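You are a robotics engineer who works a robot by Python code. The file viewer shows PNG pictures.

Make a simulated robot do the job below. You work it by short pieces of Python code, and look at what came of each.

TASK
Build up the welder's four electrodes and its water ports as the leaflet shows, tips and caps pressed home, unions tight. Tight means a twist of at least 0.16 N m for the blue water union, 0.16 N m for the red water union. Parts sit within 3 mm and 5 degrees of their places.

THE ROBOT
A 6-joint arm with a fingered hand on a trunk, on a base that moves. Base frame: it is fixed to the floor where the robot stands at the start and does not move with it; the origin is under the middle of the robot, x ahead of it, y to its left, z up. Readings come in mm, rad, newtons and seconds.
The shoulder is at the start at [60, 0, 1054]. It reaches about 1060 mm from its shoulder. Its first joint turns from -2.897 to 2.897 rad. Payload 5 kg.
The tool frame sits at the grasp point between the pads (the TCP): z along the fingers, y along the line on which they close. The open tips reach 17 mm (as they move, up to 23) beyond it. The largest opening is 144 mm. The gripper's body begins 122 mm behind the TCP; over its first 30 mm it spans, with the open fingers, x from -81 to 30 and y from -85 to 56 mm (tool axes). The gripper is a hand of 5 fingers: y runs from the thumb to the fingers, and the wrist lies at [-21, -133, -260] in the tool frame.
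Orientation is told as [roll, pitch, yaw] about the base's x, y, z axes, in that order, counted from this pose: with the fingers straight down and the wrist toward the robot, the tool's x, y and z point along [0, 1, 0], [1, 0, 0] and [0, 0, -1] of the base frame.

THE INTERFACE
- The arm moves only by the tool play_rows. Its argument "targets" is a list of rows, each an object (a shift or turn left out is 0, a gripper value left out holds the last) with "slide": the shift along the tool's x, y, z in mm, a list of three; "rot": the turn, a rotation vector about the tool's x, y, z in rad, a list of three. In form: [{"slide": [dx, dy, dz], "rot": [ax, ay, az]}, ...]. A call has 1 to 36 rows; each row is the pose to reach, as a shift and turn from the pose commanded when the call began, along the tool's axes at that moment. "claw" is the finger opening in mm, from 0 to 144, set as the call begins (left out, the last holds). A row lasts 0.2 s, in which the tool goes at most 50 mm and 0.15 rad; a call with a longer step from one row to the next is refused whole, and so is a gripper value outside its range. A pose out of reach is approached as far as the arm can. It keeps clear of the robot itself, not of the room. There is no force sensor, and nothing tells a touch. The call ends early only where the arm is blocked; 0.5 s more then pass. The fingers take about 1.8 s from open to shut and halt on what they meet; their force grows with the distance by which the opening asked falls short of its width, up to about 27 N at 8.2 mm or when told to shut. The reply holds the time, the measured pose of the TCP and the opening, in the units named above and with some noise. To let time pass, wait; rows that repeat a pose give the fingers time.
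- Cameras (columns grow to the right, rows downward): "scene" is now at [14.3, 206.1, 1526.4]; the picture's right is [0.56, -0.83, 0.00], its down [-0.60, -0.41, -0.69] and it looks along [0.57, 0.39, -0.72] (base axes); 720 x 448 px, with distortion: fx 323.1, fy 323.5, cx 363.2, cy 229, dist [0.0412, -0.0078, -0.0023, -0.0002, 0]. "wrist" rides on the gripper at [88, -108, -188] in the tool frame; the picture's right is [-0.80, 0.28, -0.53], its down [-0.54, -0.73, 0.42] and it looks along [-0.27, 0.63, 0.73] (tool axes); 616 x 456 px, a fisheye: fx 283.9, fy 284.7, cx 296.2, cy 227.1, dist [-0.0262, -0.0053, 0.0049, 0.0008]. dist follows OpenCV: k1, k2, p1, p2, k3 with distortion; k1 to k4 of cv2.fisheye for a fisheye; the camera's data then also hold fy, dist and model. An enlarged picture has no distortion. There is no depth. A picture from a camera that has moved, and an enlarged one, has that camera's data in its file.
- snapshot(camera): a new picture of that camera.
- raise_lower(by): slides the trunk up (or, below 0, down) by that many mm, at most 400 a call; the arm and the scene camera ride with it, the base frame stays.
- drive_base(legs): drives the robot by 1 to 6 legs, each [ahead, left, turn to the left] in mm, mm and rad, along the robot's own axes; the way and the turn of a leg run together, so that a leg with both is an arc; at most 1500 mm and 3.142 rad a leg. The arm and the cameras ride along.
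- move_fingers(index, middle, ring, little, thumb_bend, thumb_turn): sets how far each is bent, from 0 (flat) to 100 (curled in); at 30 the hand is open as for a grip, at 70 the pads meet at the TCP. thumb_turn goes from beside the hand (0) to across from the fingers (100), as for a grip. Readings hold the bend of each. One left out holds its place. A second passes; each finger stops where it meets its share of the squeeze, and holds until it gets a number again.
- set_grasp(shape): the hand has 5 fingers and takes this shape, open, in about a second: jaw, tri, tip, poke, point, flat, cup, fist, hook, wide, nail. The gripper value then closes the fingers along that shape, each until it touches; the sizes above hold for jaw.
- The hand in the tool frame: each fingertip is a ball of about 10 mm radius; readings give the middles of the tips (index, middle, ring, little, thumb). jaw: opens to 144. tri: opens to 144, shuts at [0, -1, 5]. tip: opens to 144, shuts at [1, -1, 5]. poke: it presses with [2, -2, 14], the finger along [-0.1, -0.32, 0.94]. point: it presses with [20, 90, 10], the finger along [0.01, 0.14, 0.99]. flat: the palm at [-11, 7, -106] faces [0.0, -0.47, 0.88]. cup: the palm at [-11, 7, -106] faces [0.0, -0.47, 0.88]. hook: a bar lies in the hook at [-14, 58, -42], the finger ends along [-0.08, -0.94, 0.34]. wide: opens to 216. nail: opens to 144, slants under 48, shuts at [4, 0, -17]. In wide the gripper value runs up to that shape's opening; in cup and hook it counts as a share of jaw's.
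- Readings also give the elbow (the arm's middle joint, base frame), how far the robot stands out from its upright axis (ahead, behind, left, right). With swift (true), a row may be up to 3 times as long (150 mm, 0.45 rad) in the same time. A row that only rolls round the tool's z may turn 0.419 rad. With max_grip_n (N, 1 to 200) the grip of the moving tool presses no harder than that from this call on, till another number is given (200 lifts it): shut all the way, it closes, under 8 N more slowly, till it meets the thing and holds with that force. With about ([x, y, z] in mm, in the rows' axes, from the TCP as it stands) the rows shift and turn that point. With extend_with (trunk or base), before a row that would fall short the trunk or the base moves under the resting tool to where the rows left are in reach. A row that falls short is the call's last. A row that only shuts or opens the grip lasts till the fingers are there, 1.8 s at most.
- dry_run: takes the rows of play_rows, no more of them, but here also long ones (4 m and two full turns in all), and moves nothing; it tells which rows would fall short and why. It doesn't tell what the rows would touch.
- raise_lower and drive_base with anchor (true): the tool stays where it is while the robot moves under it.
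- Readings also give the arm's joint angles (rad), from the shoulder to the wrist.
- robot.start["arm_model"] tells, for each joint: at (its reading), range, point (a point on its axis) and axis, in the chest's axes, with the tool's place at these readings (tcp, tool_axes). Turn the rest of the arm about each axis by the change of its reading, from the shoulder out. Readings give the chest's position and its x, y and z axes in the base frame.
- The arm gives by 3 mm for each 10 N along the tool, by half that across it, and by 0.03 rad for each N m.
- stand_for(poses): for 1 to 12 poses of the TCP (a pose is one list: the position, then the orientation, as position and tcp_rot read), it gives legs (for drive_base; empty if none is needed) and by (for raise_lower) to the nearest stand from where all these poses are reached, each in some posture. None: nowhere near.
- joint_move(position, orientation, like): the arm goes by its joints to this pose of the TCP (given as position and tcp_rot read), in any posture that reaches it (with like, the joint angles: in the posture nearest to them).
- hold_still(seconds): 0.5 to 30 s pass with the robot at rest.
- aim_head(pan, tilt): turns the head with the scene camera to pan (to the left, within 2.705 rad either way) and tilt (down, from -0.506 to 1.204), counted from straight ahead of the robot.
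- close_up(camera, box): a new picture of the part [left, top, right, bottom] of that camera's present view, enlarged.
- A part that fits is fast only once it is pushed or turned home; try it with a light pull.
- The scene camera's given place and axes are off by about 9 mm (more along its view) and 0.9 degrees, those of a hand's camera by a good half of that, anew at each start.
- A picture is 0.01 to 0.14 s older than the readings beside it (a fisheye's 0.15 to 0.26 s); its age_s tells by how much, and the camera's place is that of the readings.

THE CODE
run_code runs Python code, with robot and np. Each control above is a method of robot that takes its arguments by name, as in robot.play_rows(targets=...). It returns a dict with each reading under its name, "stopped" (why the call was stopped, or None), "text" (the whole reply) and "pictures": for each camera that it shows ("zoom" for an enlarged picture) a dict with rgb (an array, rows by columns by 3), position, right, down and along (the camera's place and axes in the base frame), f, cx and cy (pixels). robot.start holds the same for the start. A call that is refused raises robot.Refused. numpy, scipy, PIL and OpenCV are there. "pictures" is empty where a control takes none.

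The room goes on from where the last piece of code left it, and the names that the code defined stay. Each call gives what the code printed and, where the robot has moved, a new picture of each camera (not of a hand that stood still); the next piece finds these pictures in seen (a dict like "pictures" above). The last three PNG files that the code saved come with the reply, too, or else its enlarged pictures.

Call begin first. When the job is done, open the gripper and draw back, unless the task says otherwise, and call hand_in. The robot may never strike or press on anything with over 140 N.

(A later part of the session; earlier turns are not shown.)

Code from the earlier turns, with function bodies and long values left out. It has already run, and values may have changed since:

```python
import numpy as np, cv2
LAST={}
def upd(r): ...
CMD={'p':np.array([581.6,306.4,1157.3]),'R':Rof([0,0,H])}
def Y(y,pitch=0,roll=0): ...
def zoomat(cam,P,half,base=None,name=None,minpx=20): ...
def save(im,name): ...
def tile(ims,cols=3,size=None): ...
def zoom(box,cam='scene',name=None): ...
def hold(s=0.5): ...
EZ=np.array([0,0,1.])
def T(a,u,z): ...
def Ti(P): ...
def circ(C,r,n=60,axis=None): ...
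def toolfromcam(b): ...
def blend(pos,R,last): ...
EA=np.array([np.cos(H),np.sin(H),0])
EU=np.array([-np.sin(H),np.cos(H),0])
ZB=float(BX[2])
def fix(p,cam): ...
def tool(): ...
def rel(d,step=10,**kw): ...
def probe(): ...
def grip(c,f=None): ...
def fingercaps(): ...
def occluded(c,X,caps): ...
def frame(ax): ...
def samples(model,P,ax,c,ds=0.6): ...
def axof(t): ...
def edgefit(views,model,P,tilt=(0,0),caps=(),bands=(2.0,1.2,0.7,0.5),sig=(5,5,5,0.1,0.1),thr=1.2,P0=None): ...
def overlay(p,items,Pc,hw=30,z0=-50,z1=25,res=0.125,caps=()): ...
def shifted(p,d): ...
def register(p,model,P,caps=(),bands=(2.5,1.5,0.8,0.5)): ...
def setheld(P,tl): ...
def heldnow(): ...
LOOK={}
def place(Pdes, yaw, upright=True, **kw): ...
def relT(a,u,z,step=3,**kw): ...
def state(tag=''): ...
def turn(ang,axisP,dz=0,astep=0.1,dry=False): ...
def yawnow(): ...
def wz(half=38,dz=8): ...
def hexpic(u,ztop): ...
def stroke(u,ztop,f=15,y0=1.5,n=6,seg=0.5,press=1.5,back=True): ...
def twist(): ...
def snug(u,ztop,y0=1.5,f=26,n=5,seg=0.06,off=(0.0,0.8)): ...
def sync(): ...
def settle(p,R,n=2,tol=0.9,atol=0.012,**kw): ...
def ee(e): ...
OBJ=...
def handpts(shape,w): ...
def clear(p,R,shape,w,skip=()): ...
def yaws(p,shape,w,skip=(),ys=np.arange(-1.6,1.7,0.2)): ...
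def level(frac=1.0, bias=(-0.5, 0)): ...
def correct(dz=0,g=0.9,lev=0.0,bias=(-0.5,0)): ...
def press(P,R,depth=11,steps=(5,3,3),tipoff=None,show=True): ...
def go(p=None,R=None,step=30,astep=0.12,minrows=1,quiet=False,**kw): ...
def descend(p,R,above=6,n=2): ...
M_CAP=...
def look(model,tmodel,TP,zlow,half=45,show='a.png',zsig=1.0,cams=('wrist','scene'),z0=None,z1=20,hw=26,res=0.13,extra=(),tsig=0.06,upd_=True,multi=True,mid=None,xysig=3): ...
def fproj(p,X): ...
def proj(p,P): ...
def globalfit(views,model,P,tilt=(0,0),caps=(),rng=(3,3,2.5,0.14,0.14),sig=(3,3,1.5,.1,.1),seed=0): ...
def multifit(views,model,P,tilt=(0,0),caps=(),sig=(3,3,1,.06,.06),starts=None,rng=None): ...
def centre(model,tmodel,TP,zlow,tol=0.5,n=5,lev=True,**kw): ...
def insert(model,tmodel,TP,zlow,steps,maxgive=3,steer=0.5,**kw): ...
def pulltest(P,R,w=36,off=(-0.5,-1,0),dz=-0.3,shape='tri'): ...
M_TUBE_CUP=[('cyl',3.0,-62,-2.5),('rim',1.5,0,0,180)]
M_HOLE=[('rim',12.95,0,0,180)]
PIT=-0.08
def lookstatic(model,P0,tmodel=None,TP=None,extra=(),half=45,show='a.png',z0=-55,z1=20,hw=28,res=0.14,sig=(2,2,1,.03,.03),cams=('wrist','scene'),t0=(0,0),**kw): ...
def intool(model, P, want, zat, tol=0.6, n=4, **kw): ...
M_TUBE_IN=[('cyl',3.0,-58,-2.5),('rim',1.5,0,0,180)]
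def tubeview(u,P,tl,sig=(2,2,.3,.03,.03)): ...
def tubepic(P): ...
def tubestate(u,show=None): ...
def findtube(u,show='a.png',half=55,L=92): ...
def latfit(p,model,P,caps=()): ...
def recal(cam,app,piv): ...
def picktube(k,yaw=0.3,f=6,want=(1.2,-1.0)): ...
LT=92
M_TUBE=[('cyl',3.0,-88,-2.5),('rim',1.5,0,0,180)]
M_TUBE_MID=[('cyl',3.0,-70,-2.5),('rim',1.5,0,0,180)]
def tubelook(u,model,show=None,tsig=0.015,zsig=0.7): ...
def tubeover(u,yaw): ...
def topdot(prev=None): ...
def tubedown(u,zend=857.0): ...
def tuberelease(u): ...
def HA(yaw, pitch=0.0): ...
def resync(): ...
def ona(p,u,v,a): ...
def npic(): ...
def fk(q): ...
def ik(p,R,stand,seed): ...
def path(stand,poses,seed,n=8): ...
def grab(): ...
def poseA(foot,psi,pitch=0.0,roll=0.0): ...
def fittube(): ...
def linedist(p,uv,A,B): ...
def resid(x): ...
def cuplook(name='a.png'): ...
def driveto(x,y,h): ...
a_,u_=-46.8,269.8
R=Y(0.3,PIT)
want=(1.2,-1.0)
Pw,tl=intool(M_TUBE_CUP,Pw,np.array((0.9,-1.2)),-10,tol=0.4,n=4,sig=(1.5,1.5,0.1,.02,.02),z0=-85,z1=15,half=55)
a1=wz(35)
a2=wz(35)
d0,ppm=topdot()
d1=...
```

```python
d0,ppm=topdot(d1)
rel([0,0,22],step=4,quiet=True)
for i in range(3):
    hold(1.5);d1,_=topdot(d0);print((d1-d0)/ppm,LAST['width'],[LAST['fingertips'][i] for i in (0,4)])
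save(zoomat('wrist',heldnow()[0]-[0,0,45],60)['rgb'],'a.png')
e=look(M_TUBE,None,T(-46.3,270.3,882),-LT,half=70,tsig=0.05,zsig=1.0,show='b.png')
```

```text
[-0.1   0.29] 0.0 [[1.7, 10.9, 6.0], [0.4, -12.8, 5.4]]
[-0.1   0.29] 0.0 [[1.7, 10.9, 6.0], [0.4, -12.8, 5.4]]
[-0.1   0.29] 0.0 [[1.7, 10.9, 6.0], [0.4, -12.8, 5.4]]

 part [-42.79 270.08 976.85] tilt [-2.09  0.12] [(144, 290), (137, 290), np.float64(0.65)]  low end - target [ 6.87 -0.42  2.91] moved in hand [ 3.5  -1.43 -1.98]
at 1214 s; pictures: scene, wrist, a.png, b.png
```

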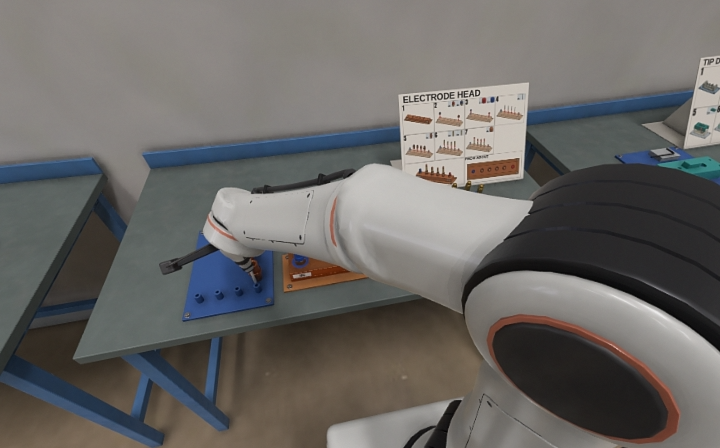

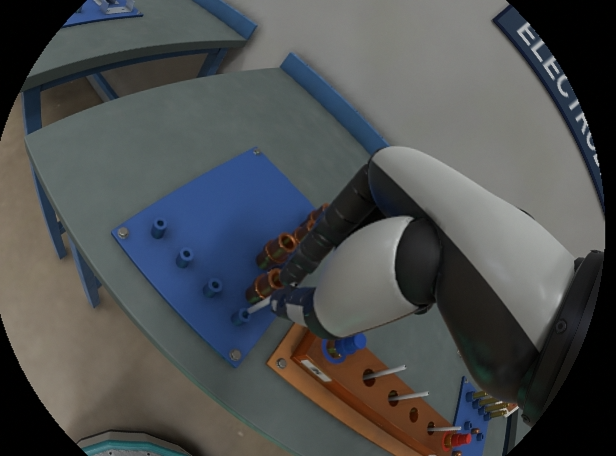

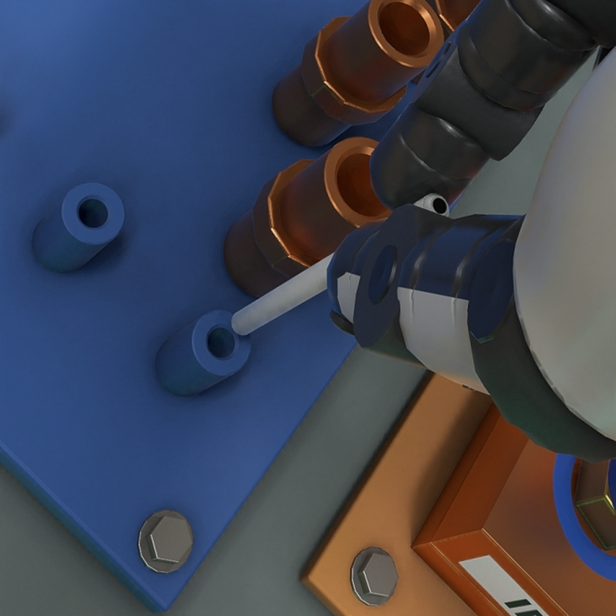

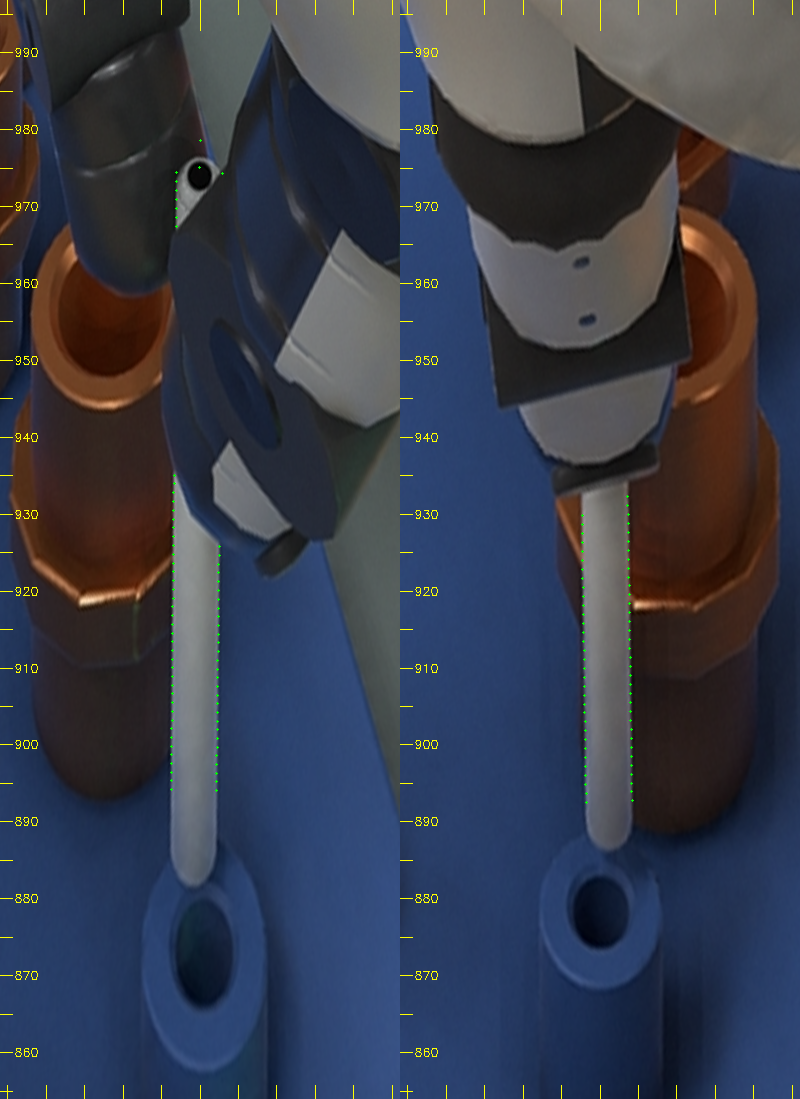

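```python
setheld(T(-46.3,271.5,978.8),np.array([-0.02,0.]));OBJ.pop('w1',None)
d0=d1.copy()
def chk():
    global d1
    d1,_=topdot(d0);s=(d1-d0)/ppm;print('  creep',s,LAST['width'],[LAST['fingertips'][i] for i in (0,4)])
    if np.linalg.norm(s)>1.2: raise RuntimeError('creep')
rel([0,0,1052-CMD['p'][2]],step=10,quiet=True);chk()
go(T(20,170,1052),Y(0.7,PIT),step=12,astep=0.05,quiet=True);chk()
go(T(20,60,1052),Y(1.1,PIT),step=12,astep=0.05,quiet=True);chk()
go(T(0,-30,1052),Y(1.4,PIT),step=12,astep=0.05,quiet=True);hold();chk()
sync()
u=-30;yaw=1.4
p,R=place(T(0,u,ZB+LT+8),yaw);settle(p,R,n=0,step=10);chk()
e=look(M_TUBE,M_HOLE,T(0,u,ZB),-LT,half=70,tsig=0.05,zsig=1.0,show='a.png')
```

```text
creep [0.1 0.1] 0.0 [[1.7, 10.9, 6.0], [0.4, -12.8, 5.4]]
  creep [0.  0.1] 0.0 [[1.7, 10.9, 6.0], [0.4, -12.8, 5.4]]
  creep [0.  0.1] 0.0 [[1.7, 10.9, 6.0], [0.4, -12.8, 5.4]]
  creep [0.1 0.2] 0.0 [[1.7, 10.9, 6.0], [0.4, -12.8, 5.4]]
 settled 0 [  0.64 -27.4  984.79] err [ 0.48 -2.14 -0.65] [-2.01 -3.14 -4.76] w 0.0
  creep [0.1 0.2] 0.0 [[1.7, 10.9, 6.0], [0.4, -12.8, 5.4]]
 wrist reg [-0.79  0.74] [(59, 66)] scene reg [0.14 0.2 ] [(49, 66)]
 part [  1.66 -28.23 989.1 ] tilt [-0.17 -0.93] [(153, 290), (224, 290), np.float64(0.68)]  low end - target [1.93 3.27 7.11] moved in hand [ 1.68 -0.4  -1.56]
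at 1227 s; pictures: scene, wrist, a.png
```

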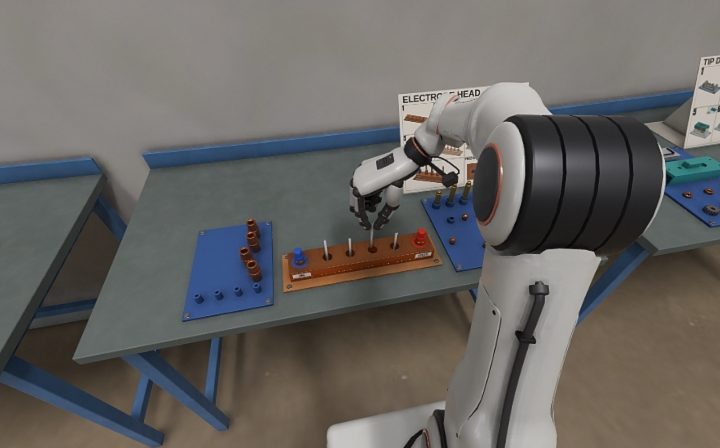

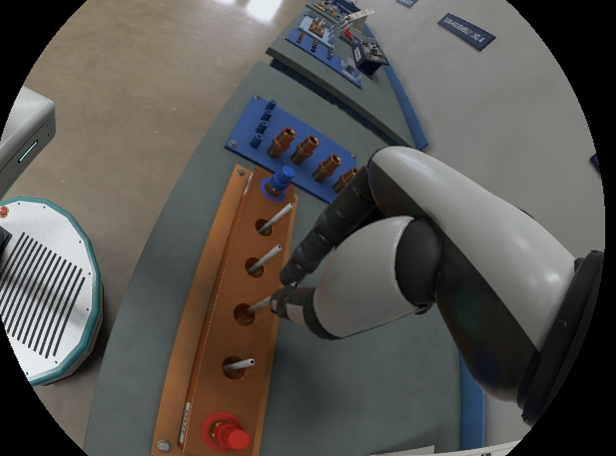

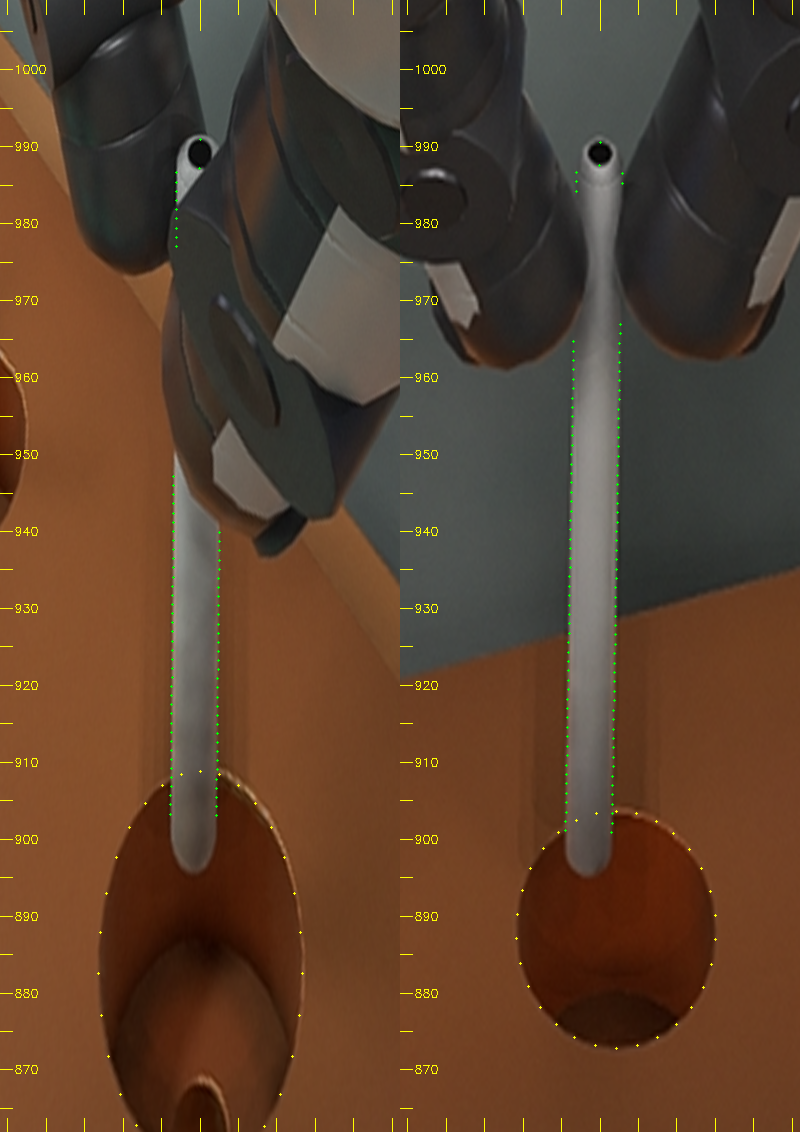

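```python
u=-30
correct(-8,lev=1,bias=(0,0));tubelook(u,M_TUBE,tsig=0.02)
correct(-(LOOK['B'][2]-869),lev=0.8,bias=(0,0))
ok=False
for i in range(7):
    d=tubelook(u,M_TUBE_MID,show='a.png')
    if np.hypot(*d)<0.45 and np.degrees(np.linalg.norm(LOOK['tl']))<0.7: ok=True;break
    if i<6: correct(-(LOOK['B'][2]-868.5)*0.5,g=0.8,lev=0.7 if np.degrees(np.linalg.norm(LOOK['tl']))>0.5 else 0,bias=(0,0))
print(ok);chk()
if ok: print(tubedown(u,856.5))
```

```text
foot [-0.1  -1.09] z 888.7 tilt [-0.3   0.17] shift [-0.61  0.73 -0.57] w 0.0 give 0.2 163, 290), (231, 290), (0.72)
 foot [-0.3  -0.29] z 869.3 tilt [0.34 0.09] shift [1.36 0.7  0.44] w 0.0 give -0.0 91, 230), (168, 230), (0.72)
True
  creep [0.  0.2] 0.0 [[1.7, 10.9, 6.0], [0.4, -12.8, 5.4]]
 foot [-0.24  0.27] z 868.0 tilt [0.35 0.09] shift [-0.86 -0.69  0.03] w 0.0 give -0.2 98, 230), (168, 230), (0.74)
 foot [0.37 0.67] z 867.1 tilt [0.32 0.06] shift [ 0.12  0.1  -0.09] w 0.0 give 0.1 98, 230), (167, 230), (0.73)
 foot [0.37 0.65] z 867.0 tilt [0.34 0.09] shift [ 0.03  0.01 -0.07] w 0.0 give 0.0 97, 230), (172, 230), (0.73)
 foot [0.24 0.13] z 866.0 tilt [0.22 0.01] shift [-0.24  0.57  0.42] w 0.0 give -1.3 99, 230), (169, 230), (0.73)
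 foot [-0.92 -0.29] z 866.4 tilt [0.22 0.05] shift [-0.14 -1.35 -0.33] w 0.0 give 0.5 99, 230), (170, 230), (0.73)
 foot [-0.27  0.22] z 865.5 tilt [0.26 0.07] shift [-0.58  0.34  0.15] w 0.0 give -0.5 102, 230), (170, 230), (0.73)
 foot [-0.54  0.04] z 864.9 tilt [0.32 0.02] shift [ 0.32 -0.08 -0.09] w 0.0 give 0.1 103, 230), (167, 230), (0.72)
 foot [0.2  0.28] z 864.2 tilt [0.47 0.02] shift [ 0.07 -0.79  0.13] w 0.0 give 0.2 102, 230), (168, 230), (0.72)
 foot [ 0.14 -0.47] z 863.3 tilt [ 0.25 -0.06] shift [-0.04  0.83  0.14] w 0.0 give 0.1 100, 230), (171, 230), (0.72)
 foot [-0.63 -0.44] z 863.5 tilt [ 0.01 -0.35] shift [ 0.31  0.36 -0.1 ] w 0.0 give 1.4 58, 190), (131, 190), (0.71)
 foot [ 0.06 -0.44] z 861.6 tilt [0.33 0.05] shift [ 0.09  0.55 -0.01] w 0.0 give 0.6 56, 190), (130, 190), (0.72)
 foot [-0.53 -0.17] z 860.3 tilt [0.35 0.13] shift [-0.48 -0.83  0.87] w 0.0 give 0.1 60, 190), (122, 190), (0.69)
 foot [-0.12  0.39] z 858.0 tilt [0.19 0.21] shift [ 0.24  0.06 -0.53] w 0.0 give 0.2 56, 190), (130, 190), (0.71)
 foot [0.07 0.34] z 857.0 tilt [0.2  0.03] shift [ 0.68  0.04 -0.43] w 0.0 give 1.2 56, 190), (128, 190), (0.72)
 foot [-0.18  0.1 ] z 856.1 tilt [0.31 0.09] shift [-0.07  0.5   0.07] w 0.0 give 0.7 55, 190), (129, 190), (0.73)
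True
at 1248 s; pictures: scene, wrist, a.png
```

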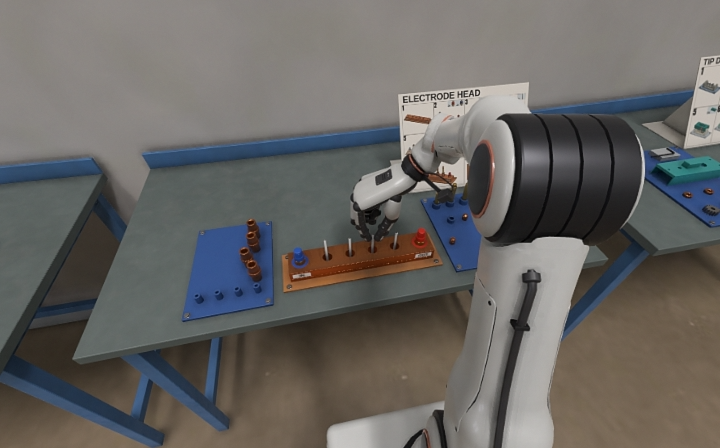

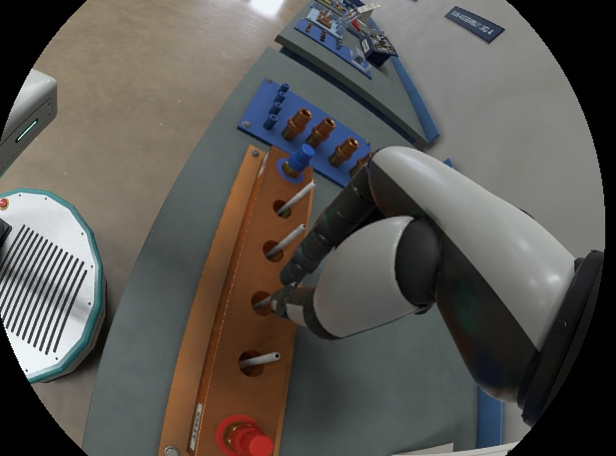

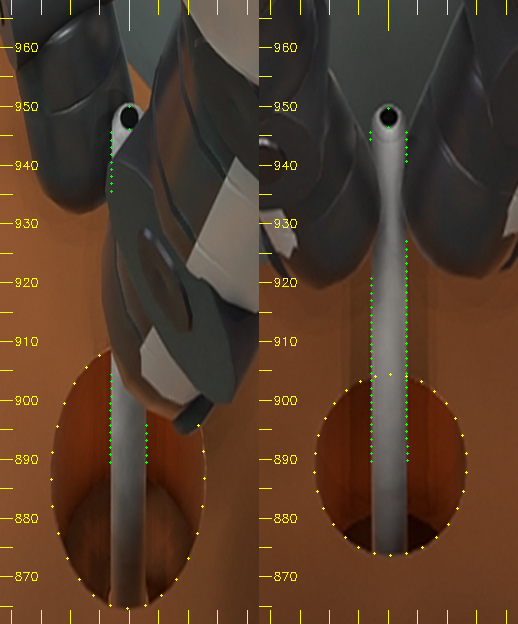

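```python
tuberelease(-30)
go(T(60,0,1060),Y(1.4,PIT),quiet=True);hold();sync()
TB={}
for u in (90,30,-30,-90):
    TB[u]=findtube(u,show=None)
save(zoomat('scene',T(0,0,900),130)['rgb'],'a.png');save(zoomat('wrist',T(0,0,900),130)['rgb'],'b.png')
```

```text
grip 8.4 [66.0, 93.0, 95.0, 96.0, 67.0, 100.0] [[1.3, 15.0, 6.4], [-11.6, -4.5, -67.3], [0.4, -16.7, 4.6]] None
 tube top [  0.44 -29.89 947.7 ] tilt [ 0.03 -0.15] [(102, 190), (184, 190)] foot [  0.4  -29.65 855.7 ]
 grip 12.5 [65.0, 93.0, 95.0, 96.0, 66.0, 100.0] [[0.8, 16.8, 5.9], [-11.6, -4.5, -67.3], [-0.4, -17.9, 4.1]] None
 tube top [  0.43 -29.88 947.78] tilt [ 0.05 -0.12] [(126, 190), (190, 190)] foot [  0.36 -29.68 855.78]
 grip 18.0 [64.0, 93.0, 95.0, 96.0, 65.0, 100.0] [[1.1, 18.4, 5.3], [-11.6, -4.5, -67.3], [-0.2, -20.2, 3.7]] None
 tube top [  0.43 -29.86 947.81] tilt [ 0.02 -0.12] [(137, 190), (190, 190)] foot [  0.41 -29.67 855.81]
 tube top [  5.69  90.9  947.82] tilt [3.62 0.36] [(190, 190), (190, 190)] foot [ -0.11  90.33 856.01]
 tube top [  0.33  29.56 947.86] tilt [ 0.03 -0.06] [(190, 190), (190, 190)] foot [  0.27  29.65 855.86]
 tube top [  0.44 -29.87 947.67] tilt [ 0.05 -0.13] [(190, 190), (190, 190)] foot [  0.36 -29.65 855.67]
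 tube top [ -6.24 -89.42 947.67] tilt [-4.08  0.05] [(190, 190), (190, 190)] foot [  0.3  -89.5  855.91]
at 1257 s; pictures: scene, wrist, a.png, b.png
```

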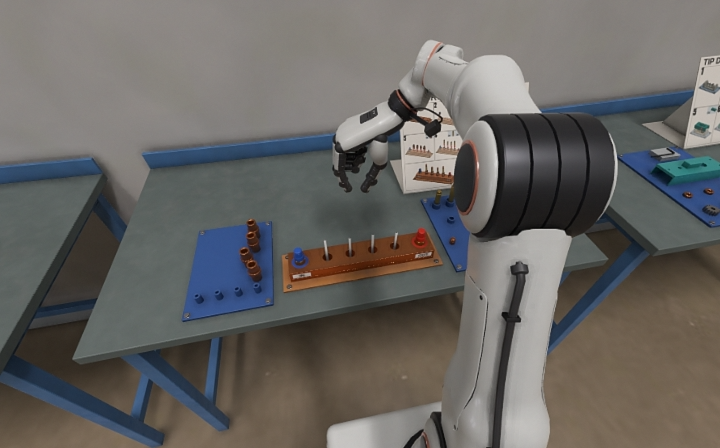

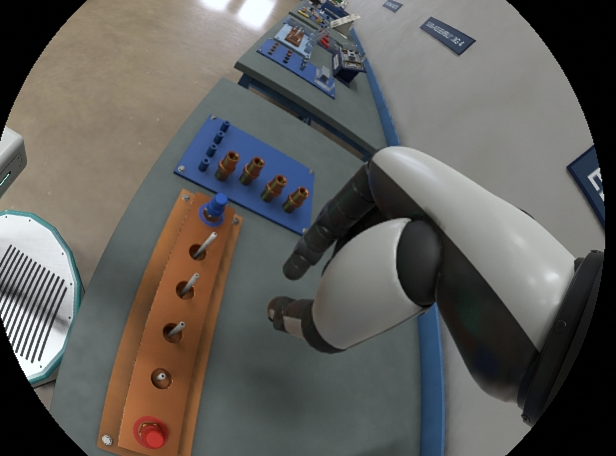

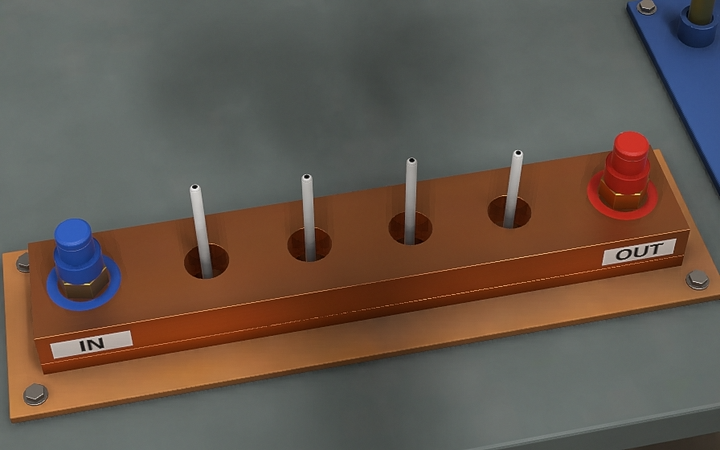

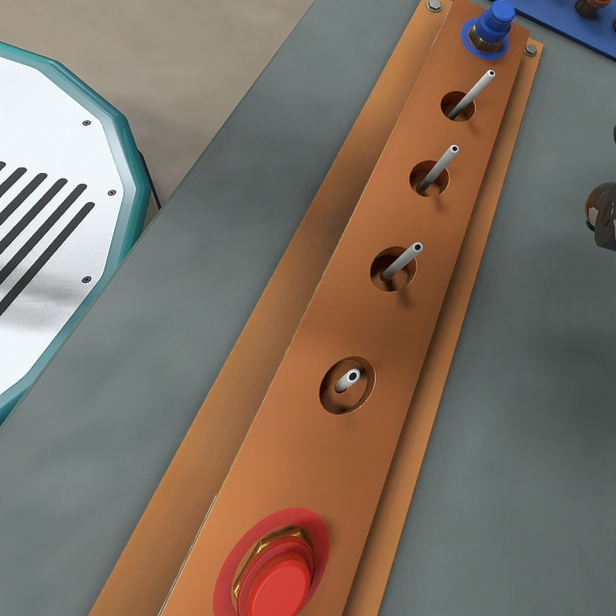

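```python
def upright(u,yaw=0.1):
    R=Y(yaw,PIT);Pd=T(0.3,u+0.2,947.8);want=np.array([1.0,-1.0,5.0])
    go(T(0,u,1010),R,quiet=True,claw=28);hold();sync()
    p=Pd+[0,0,-10]-R@want
    settle(p+[0,0,28],R,n=1,step=15)
    z=zoomat('wrist',T(0,u,915),55);z,d,info=register(z,M_HOLE,T(0,u,ZB),fingercaps());print('reg',d,info)
    p=p+d[0]*EA+d[1]*EU
    descend(p,R,above=4,n=1)
    grip(14,3);grip(8,3);a=wz(35);grip(13,3);grip(20,3);hold(1.0);b=wz(35)
    relT(0,0,30,step=8);rel([0,0,40],step=20,quiet=True);hold();sync()
    return a,b
ims=[*upright(90),*upright(-90)]
save(tile(ims,2,400),'a.png')
go(T(60,0,1060),Y(1.4,PIT),quiet=True);hold();sync()
for u in (90,30,-30,-90):
    TB[u]=findtube(u,show=None)
```

```text
settled 1 [  1.78  90.38 970.3 ] err [-0.54 -1.25  0.56] [-0.69 -2.5  -2.03] w 26.5
reg [-0.22  1.4  -0.  ] [(60, 66)]
 settled 0 [  0.21  90.45 946.47] err [0.51 0.33 0.39] [ 0.15 -3.33 -2.01] w 26.5
 cmd [  0.61  90.6  942.86] tool [  1.59  90.62 943.28] rot err [0.36 2.75 0.99] w 26.5 [[-0.3, 22.4, 5.3], [-11.6, -4.5, -67.3], [-0.3, -24.6, 3.5]]
 grip 14.2 [66.0, 93.0, 95.0, 96.0, 67.0, 100.0] [[1.5, 15.9, 5.1], [-12.3, -5.4, -66.5], [-0.4, -17.8, 4.7]] None
 grip 7.0 [66.0, 93.0, 95.0, 96.0, 68.0, 100.0] [[1.1, 14.1, 6.2], [-12.8, -4.3, -68.0], [-0.3, -15.4, 4.8]] None
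 grip 10.7 [66.0, 93.0, 95.0, 96.0, 67.0, 100.0] [[1.1, 15.8, 6.7], [-12.8, -4.3, -68.0], [-0.5, -17.5, 4.9]] None
 grip 18.2 [64.0, 93.0, 95.0, 96.0, 65.0, 100.0] [[1.1, 19.8, 5.9], [-12.8, -4.3, -68.0], [0.3, -21.2, 5.0]] None
 settled 1 [  0.26 -89.95 970.14] err [ 0.88 -0.62  0.73] [ 1.59 -2.85 -1.6 ] w 26.0
reg [ 0.36  1.31 -0.  ] [(59, 66)]
 settled 1 [  1.06 -88.23 946.11] err [ 0.54 -1.11  0.75] [ 0.77 -2.04 -2.32] w 26.0
 cmd [  1.42 -89.67 943.24] tool [  0.58 -89.45 943.79] rot err [-1.28  4.38  1.79] w 26.0 [[0.5, 23.4, 6.5], [-12.8, -4.3, -68.0], [0.2, -24.4, 5.3]]
 grip 12.3 [65.0, 93.0, 95.0, 96.0, 66.0, 100.0] [[1.1, 17.2, 5.6], [-12.3, -4.9, -67.6], [-0.2, -18.3, 4.2]] None
 grip 7.9 [67.0, 93.0, 95.0, 96.0, 67.0, 100.0] [[1.3, 14.3, 6.0], [-12.3, -4.9, -67.6], [-0.4, -14.5, 4.0]] None
 grip 13.7 [66.0, 93.0, 95.0, 96.0, 66.0, 100.0] [[0.8, 16.3, 5.8], [-12.3, -4.9, -67.6], [0.2, -17.8, 3.6]] None
 grip 20.5 [64.0, 93.0, 95.0, 96.0, 64.0, 100.0] [[0.7, 19.0, 5.8], [-12.3, -4.9, -67.6], [-1.1, -21.0, 3.8]] None
 tube top [  5.83  91.11 947.83] tilt [3.72 0.49] [(190, 190), (190, 190)] foot [ -0.13  90.33 856.03]
 tube top [  0.29  29.56 947.9 ] tilt [-0.   -0.06] [(190, 190), (190, 190)] foot [  0.3   29.65 855.9 ]
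 tube top [  0.39 -29.85 947.67] tilt [ 0.01 -0.13] [(190, 190), (190, 190)] foot [  0.36 -29.64 855.67]
 tube top [  0.46 -89.76 947.71] tilt [ 0.06 -0.13] [(190, 190), (190, 190)] foot [  0.37 -89.55 855.71]
at 1296 s; pictures: scene, wrist, a.png
```

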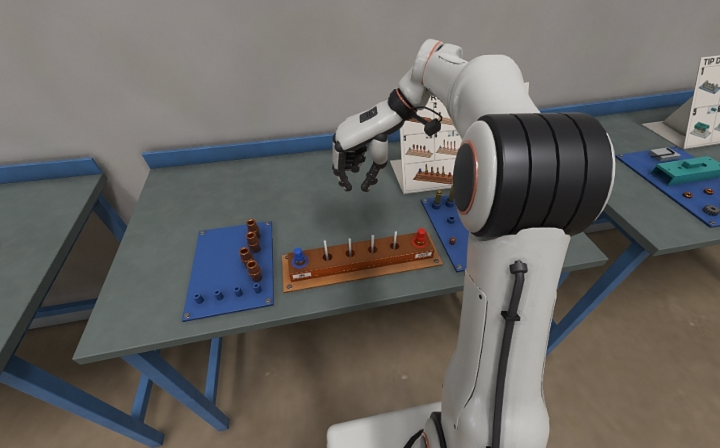

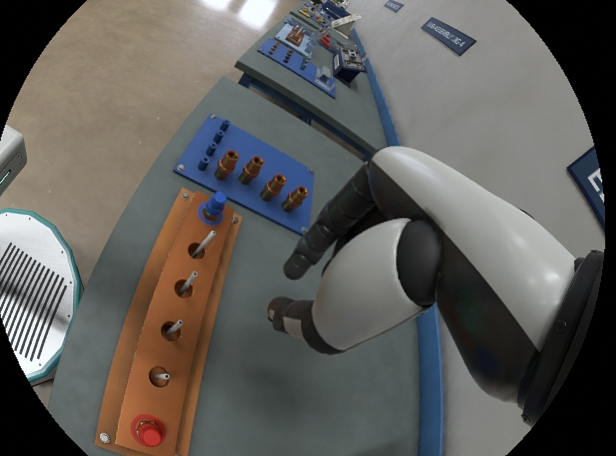

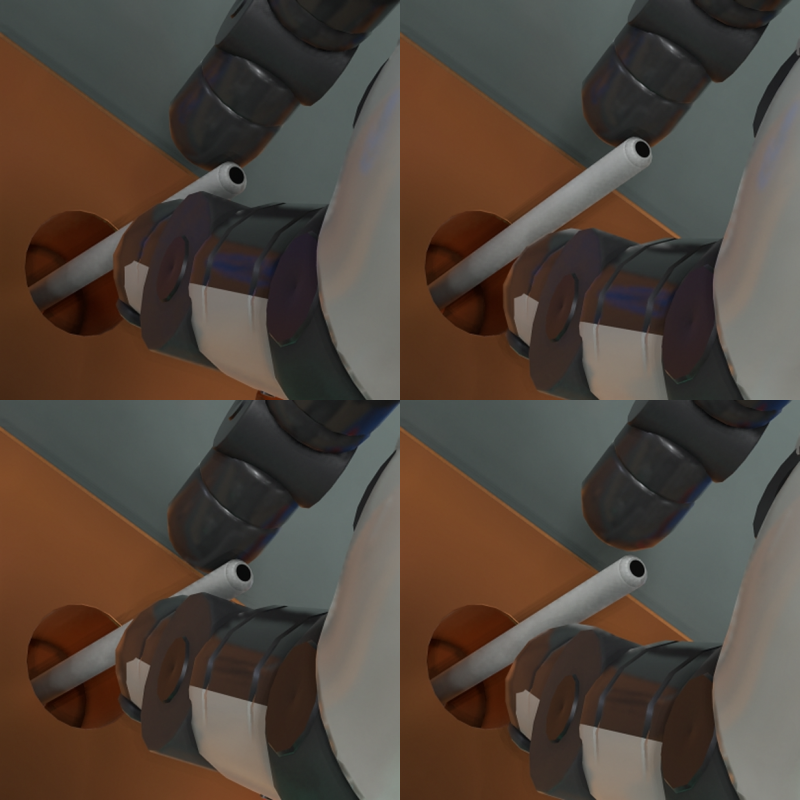

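```python
def upright2(u,da,yaw=0.1):
    R=Y(yaw,PIT);Pd=T(0.3+da,u+0.2,947.8);want=np.array([1.0,-1.0,5.0])
    go(T(0,u,1010),R,quiet=True,claw=30);hold();sync()
    p=Pd+[0,0,-10]-R@want
    settle(p+[0,0,28],R,n=1,step=15)
    z=zoomat('wrist',T(0,u,915),55);z,d,info=register(z,M_HOLE,T(0,u,ZB),fingercaps());print('reg',d,info)
    p=p+d[0]*EA+d[1]*EU
    descend(p,R,above=4,n=1)
    grip(14,3);grip(8,3);a=wz(35);grip(13,3);grip(20,3);hold(1.0);b=wz(35)
    relT(0,0,30,step=8);rel([0,0,40],step=20,quiet=True);hold();sync()
    return a,b
save(tile(list(upright2(90,-2.3)),2,400),'a.png')
go(T(60,0,1060),Y(1.4,PIT),quiet=True);hold();sync()
for u in (90,30,-30,-90):
    TB[u]=findtube(u,show=None)
```

```text
settled 1 [ -0.64  89.09 970.33] err [-0.69  0.03  0.54] [-2.42 -2.99  3.34] w 31.5
reg [-0.12  0.82 -0.  ] [(62, 66)]
 settled 1 [ -1.95  89.49 948.36] err [ 0.38  0.69 -1.5 ] [0.35 1.61 0.32] w 31.5
 cmd [ -1.32  90.2  942.12] tool [  0.14  91.74 943.12] rot err [2.25 0.16 2.67] w 31.5 [[-0.5, 23.5, 5.8], [-12.3, -4.9, -67.6], [-0.6, -27.0, 3.5]]
 grip 11.3 [65.0, 93.0, 95.0, 96.0, 67.0, 100.0] [[0.7, 16.8, 6.5], [-12.3, -4.3, -66.4], [0.0, -18.0, 4.7]] None
 grip 8.9 [67.0, 93.0, 95.0, 96.0, 67.0, 100.0] [[2.5, 14.0, 6.4], [-12.9, -5.6, -67.0], [-0.2, -15.2, 4.0]] None
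 grip 13.0 [66.0, 93.0, 95.0, 96.0, 66.0, 100.0] [[1.2, 15.8, 5.6], [-12.8, -5.6, -66.7], [0.3, -18.5, 3.9]] None
 grip 20.0 [64.0, 93.0, 95.0, 96.0, 64.0, 100.0] [[1.2, 20.1, 5.8], [-12.8, -5.6, -66.7], [0.0, -21.1, 3.9]] None
 tube top [ -0.21  90.3  947.77] tilt [-0.08 -0.02] [(190, 190), (190, 190)] foot [ -0.09  90.33 855.77]
 tube top [  0.33  29.55 947.86] tilt [ 0.04 -0.06] [(190, 190), (190, 190)] foot [  0.26  29.65 855.86]
 tube top [  0.37 -29.84 947.75] tilt [ 0.   -0.11] [(190, 190), (190, 190)] foot [  0.37 -29.65 855.75]
 tube top [  0.48 -89.77 947.71] tilt [ 0.05 -0.13] [(190, 190), (190, 190)] foot [  0.41 -89.57 855.71]
at 1319 s; pictures: scene, wrist, a.png
```

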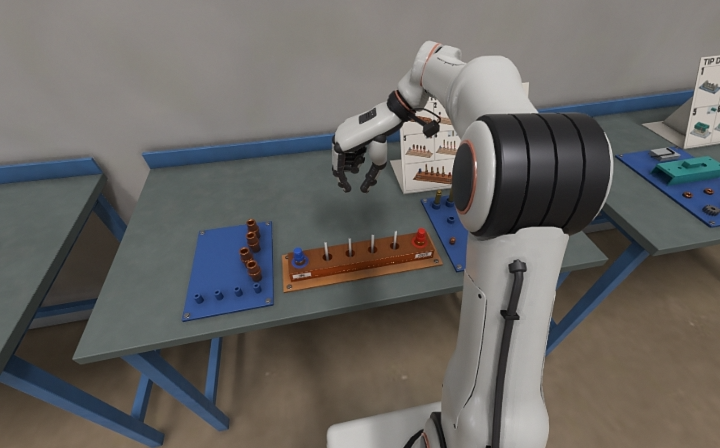

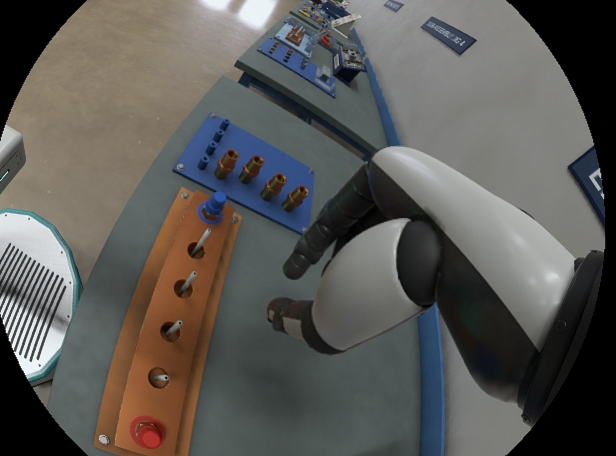

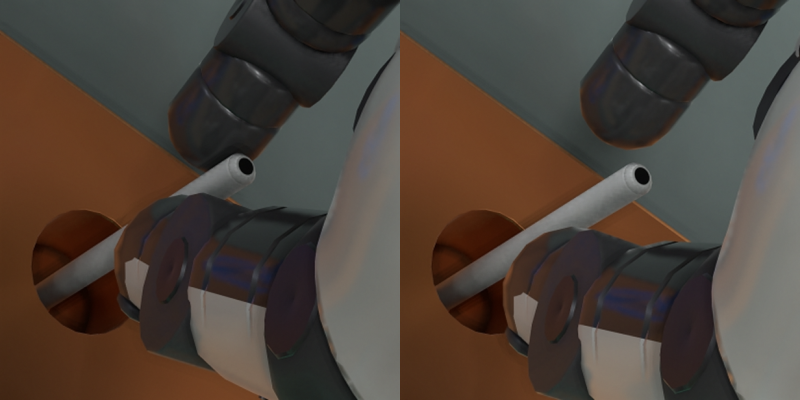

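```python
upd(robot.set_grasp(shape='tri'))
go(T(30,270,1030),Y(0.3,PIT),quiet=True,claw=45);hold();sync()
print(OBJ)
z=zoom([398,80,532,195],'scene');save(z['rgb'],'a.png')
z=zoomat('wrist',T(60,280,890),110);save(z['rgb'],'b.png')
for k in ('H1','H2','H3','H4'):
    print(k);yaws(T(*OBJ[k][:2],911),'tri',42,skip=(k,))
```

```text
{'t1': [5.6, -260.2, 8, 876], 't2': [87.9, -333, 8, 876], 't3': [-26.2, -344.9, 8, 876], 't4': [5.5, -393.3, 8, 876], 's1': [157, -270.5, 8, 921], 's2': [156.5, -315.4, 8, 941], 's3': [156.8, -360.3, 8, 941], 's4': [156.5, -405.2, 8, 921], 'cupb': [87.2, -289.2, 12, 870], 'cupr': [87.2, -379.5, 12, 870], 'H1': [-6.3, 273.2, 15, 917], 'H2': [41.3, 293.8, 15, 917], 'H3': [90.8, 277.7, 15, 917], 'H4': [141, 279.5, 15, 917], 'bu': [0, 160, 14, 934], 'ru': [0, -160, 14, 934], 'tube4': [0, -90, 10, 948], 'tube1': [0, 90, 10, 948], 'tube2': [0, 30, 10, 948]}
H1
-1.6:22H2 -1.4:28H2 -1.2:26H2 -1.0:19H2 -0.8:13H2 -0.6:6H2 -0.4:-1H2 -0.2:-9H2 -0.0:-10H2 0.2:-10H2 0.4:-10H2 0.6:-10H2 0.8:-10H2 1.0:-10H2 1.2:-2H2 1.4:6H2 1.6:12H2
H2
-1.6:10H1 -1.4:9H3 -1.2:2H3 -1.0:-6H3 -0.8:-10H3 -0.6:-10H3 -0.4:-10H3 -0.2:-10H3 -0.0:-10H3 0.2:-10H3 0.4:-11H1 0.6:-10H1 0.8:-4H1 1.0:3H1 1.2:10H1 1.4:17H1 1.6:24H1
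H3
-1.6:25H4 -1.4:19H4 -1.2:12H4 -1.0:6H4 -0.8:-1H2 -0.6:-9H4 -0.4:-11H2 -0.2:-11H2 -0.0:-10H4 0.2:-10H4 0.4:-10H4 0.6:-10H4 0.8:-4H4 1.0:3H4 1.2:10H4 1.4:17H4 1.6:13H2
H4
-1.6:21H3 -1.4:28H3 -1.2:24H3 -1.0:17H3 -0.8:11H3 -0.6:3H3 -0.4:-4H3 -0.2:-10H3 -0.0:-12H3 0.2:-11H3 0.4:-6H3 0.6:1H3 0.8:8H3 1.0:15H3 1.2:21H3 1.4:27H3 1.6:24H3
at 1324 s; pictures: scene, wrist, a.png, b.png
```

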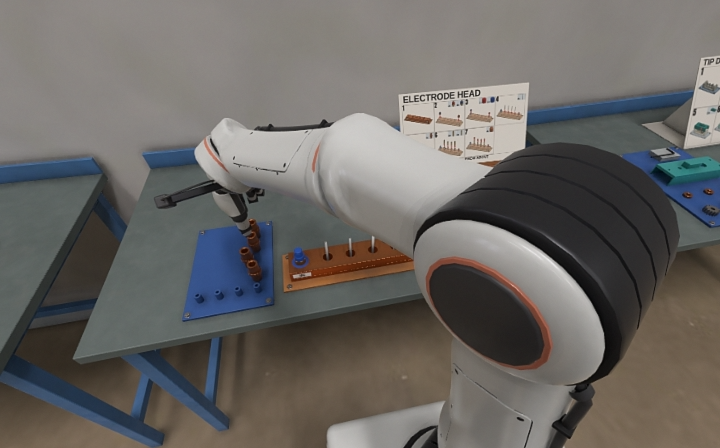

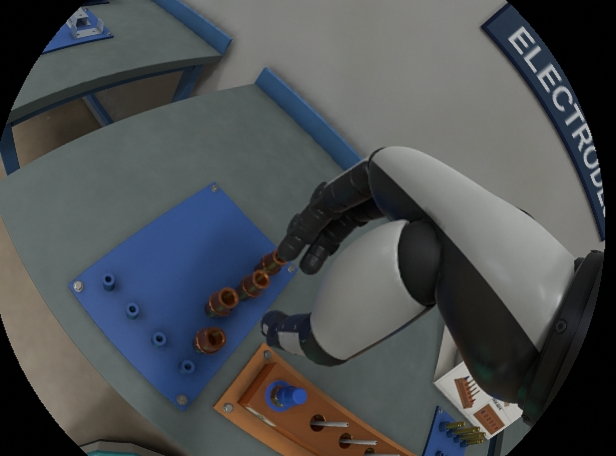

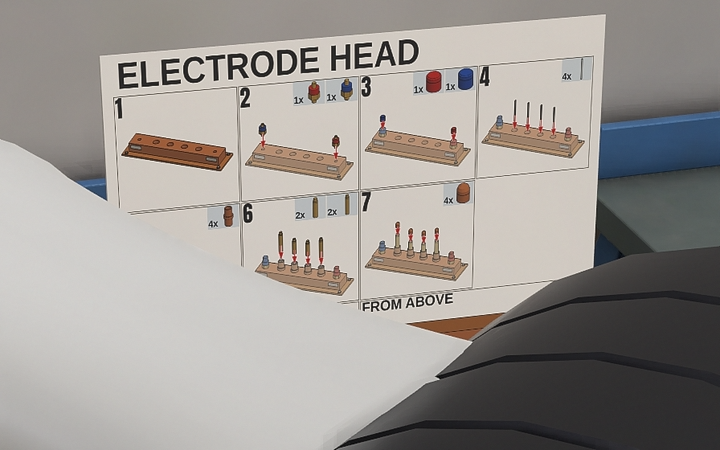

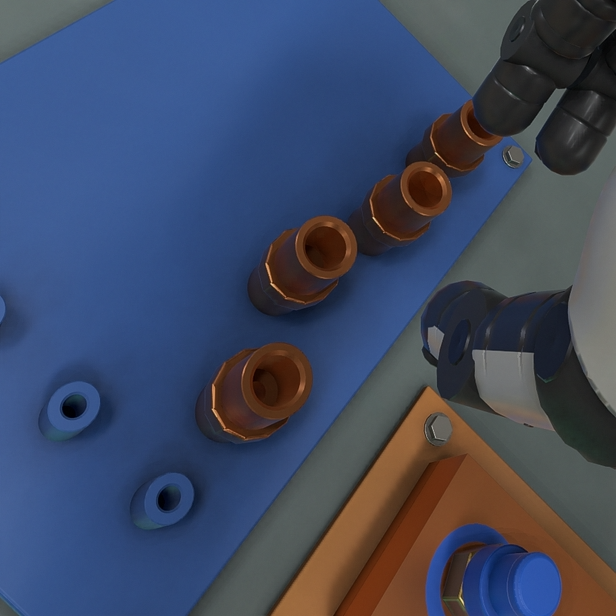

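```python
R=Y(0.9,PIT);cam=R@np.array([88,-108,-188.]);p=T(-6.3,273.2,0)-cam;p[2]=945
print(Ti(p),clear(p,R,'tri',45))
go(p+[0,0,80],R,quiet=True);settle(p,R,n=0,step=20)
z=zoomat('wrist',T(-6.3,273.2,900),22);print(Ti(z['position']))
def topview(z,P,zs,hw=18,res=0.06):
    g=np.arange(-hw,hw,res);A,U=np.meshgrid(-g,-g,indexing='ij');X=P[None,None]*[1,1,0]+A[...,None]*EA+U[...,None]*EU+zs*EZ
    uv=fproj(z,X).astype(np.float32);return cv2.remap(z['rgb'],uv[...,0],uv[...,1],cv2.INTER_CUBIC)
im=topview(z,T(-6.3,273.2,0),897)
im=(255*(im/255.)**0.55).astype(np.uint8)
for k in range(-15,16,5): cv2.line(im,(int(300+k/0.06),0),(int(300+k/0.06),12),(255,255,0),1)
save(im,'a.png')
```

```text
[138.89 314.6  945.  ] (11.9, 'H4')
 settled 0 [137.76 315.22 948.02] err [ 1.23 -0.38 -3.02] [ 1.81 -0.02 -2.13] w 46.2
[  -2.67  272.87 1126.41]
at 1328 s; pictures: scene, wrist, a.png
```

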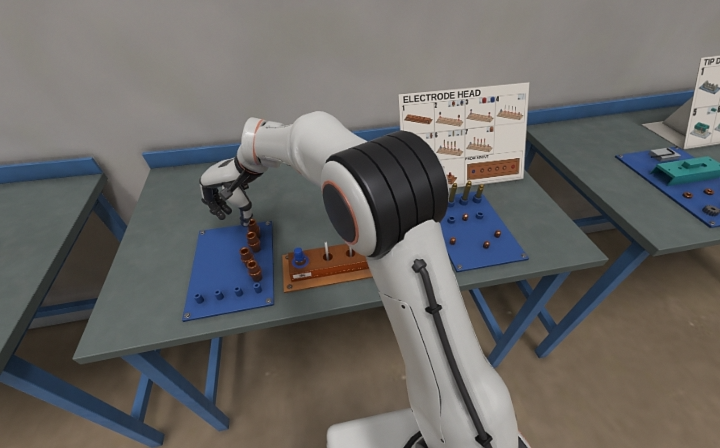

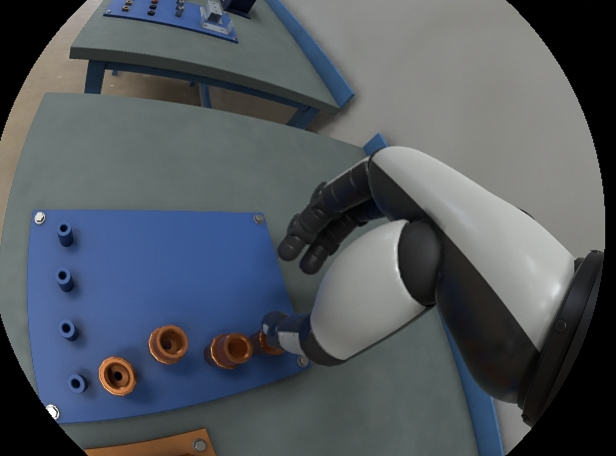

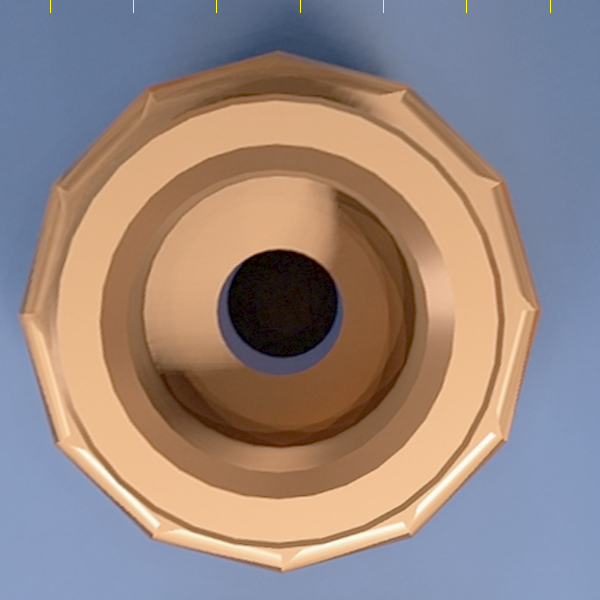

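```python
OBJ['tube3']=[0,-30,3,948]
for k in ('tube1','tube2','tube4'): OBJ[k][2]=3
for u,k in ((90,'tube1'),(30,'tube2'),(-30,'tube3'),(-90,'tube4')):
    for w in (25,36):
        print(u,w,end=' ');yaws(T(0,u,921),'tri',w,skip=(k,),ys=np.arange(0,1.7,0.2))
print(M_CAP,M_TUBE_IN)
```

```text
90 25 0.0:20tube2 0.2:21tube2 0.4:25tube2 0.6:19bu 0.8:13bu 1.0:8bu 1.2:6bu 1.4:6tube2 1.6:4tube2
90 36 0.0:20tube2 0.2:21tube2 0.4:25tube2 0.6:19bu 0.8:11bu 1.0:5bu 1.2:1bu 1.4:1bu 1.6:-1tube2
30 25 0.0:20tube3 0.2:21tube3 0.4:25tube3 0.6:22tube1 0.8:14tube1 1.0:8tube1 1.2:4tube1 1.4:4tube1 1.6:4tube3
30 36 0.0:20tube3 0.2:21tube3 0.4:25tube3 0.6:22tube1 0.8:14tube1 1.0:6tube1 1.2:-1tube1 1.4:-1tube1 1.6:-1tube3
-30 25 0.0:20tube4 0.2:21tube4 0.4:25tube4 0.6:22tube2 0.8:14tube2 1.0:8tube2 1.2:4tube2 1.4:4tube2 1.6:4tube4
-30 36 0.0:20tube4 0.2:21tube4 0.4:25tube4 0.6:22tube2 0.8:14tube2 1.0:6tube2 1.2:-1tube2 1.4:-1tube2 1.6:-1tube4
-90 25 0.0:31ru 0.2:32ru 0.4:29tube3 0.6:22tube3 0.8:14tube3 1.0:8tube3 1.2:4tube3 1.4:4tube3 1.6:6ru
-90 36 0.0:31ru 0.2:32ru 0.4:30tube3 0.6:22tube3 0.8:14tube3 1.0:6tube3 1.2:-1tube3 1.4:-1tube3 1.6:1ru
[('cyl', 10, -17.5, -2.2), ('rim', 10, -18, 0, 80), ('rim', 8.2, 0, 0, 110), ('rim', 9.95, -2.0, 0, 70), ('rim', 10, -6.2, 0, 70), ('rim', 9.5, -0.9, 110, 180)] [('cyl', 3.0, -58, -2.5), ('rim', 1.5, 0, 0, 180)]
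at 1328 s; pictures: none, as the robot has not moved
```

```python
M_HOL=[('cyl',12.5,-24,-1.5),('cyl',12.5,-59,-46),('rim',11.9,0,0,180),('rim',9.65,0,0,180),('rim',12.4,-60.3,0,75)]
def pickpart(k,model,ztop,yaw,w,depth,f,z0,want=(-0.5,-0.7),pit=None,zlook=22,half=50,lift=True,tol=0.6):
    pit=PIT if pit is None else pit
    a,u=OBJ[k][:2];R=Y(yaw,pit)
    print('clear',clear(T(a,u,ztop-depth),R,'tri',w,skip=(k,)))
    go(T(a,u,max(CMD['p'][2],1020)),R,quiet=True,claw=w);hold();sync()
    settle(T(a,u,ztop+zlook),R,n=0,step=20)
    P,tl=lookstatic(model,T(a,u,ztop),sig=(2,2,0.1,.003,.003),show='a.png',z0=z0,z1=22,half=half,cams=('wrist',))
    descend(P-[0,0,depth+5]-R@[want[0],want[1],5],R,above=5,n=1)
    P,tl=intool(model,P,np.array(want),-(depth+5),tol=tol,n=4,sig=(1.5,1.5,0.1,.003,.003),z0=z0,z1=22,half=half)
    setheld(P,(0,0));a1=wz(40);grip(0,f);a2=wz(40)
    save(tile([a1,a2],2,400),'c.png')
    return P
go(CMD['p']+[0,0,75],None,quiet=True)
P=pickpart('H4',M_HOL,917,1.45,42,6,20,-75)
```

```text
clear (28.5, 'H3')
 settled 0 [140.42 279.68 937.93] err [ 0.61 -0.05  1.07] [-1.85 -3.68  0.15] w 43.3
 
 part [139.35 279.85 917.01] tilt [-0.12 -0.19] [(167, 254), np.float64(0.57)]
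 settled 1 [138.63 280.04 916.23] err [ 0.22  0.22 -0.18] [-2.36 -1.87  0.35] w 43.3
 cmd [138.95 280.24 910.96] tool [139.4  279.47 910.09] rot err [ 3.52  2.19 -1.13] w 43.3 [[10.8, 31.3, 5.4], [-11.7, 31.0, 5.0], [-0.2, -31.6, 3.6]]
 
 part [139.48 280.01 916.99] tilt [-0.32 -0.12] [(170, 254), np.float64(0.57)]
   in tool [-0.07  0.24  4.12]
 grip 17.7 [67.0, 66.0, 98.0, 99.0, 65.0, 100.0] [[11.9, 16.1, 5.7], [-12.9, 16.6, 4.5], [0.5, -20.1, 4.1]] None
at 1338 s; pictures: scene, wrist, a.png, c.png
```

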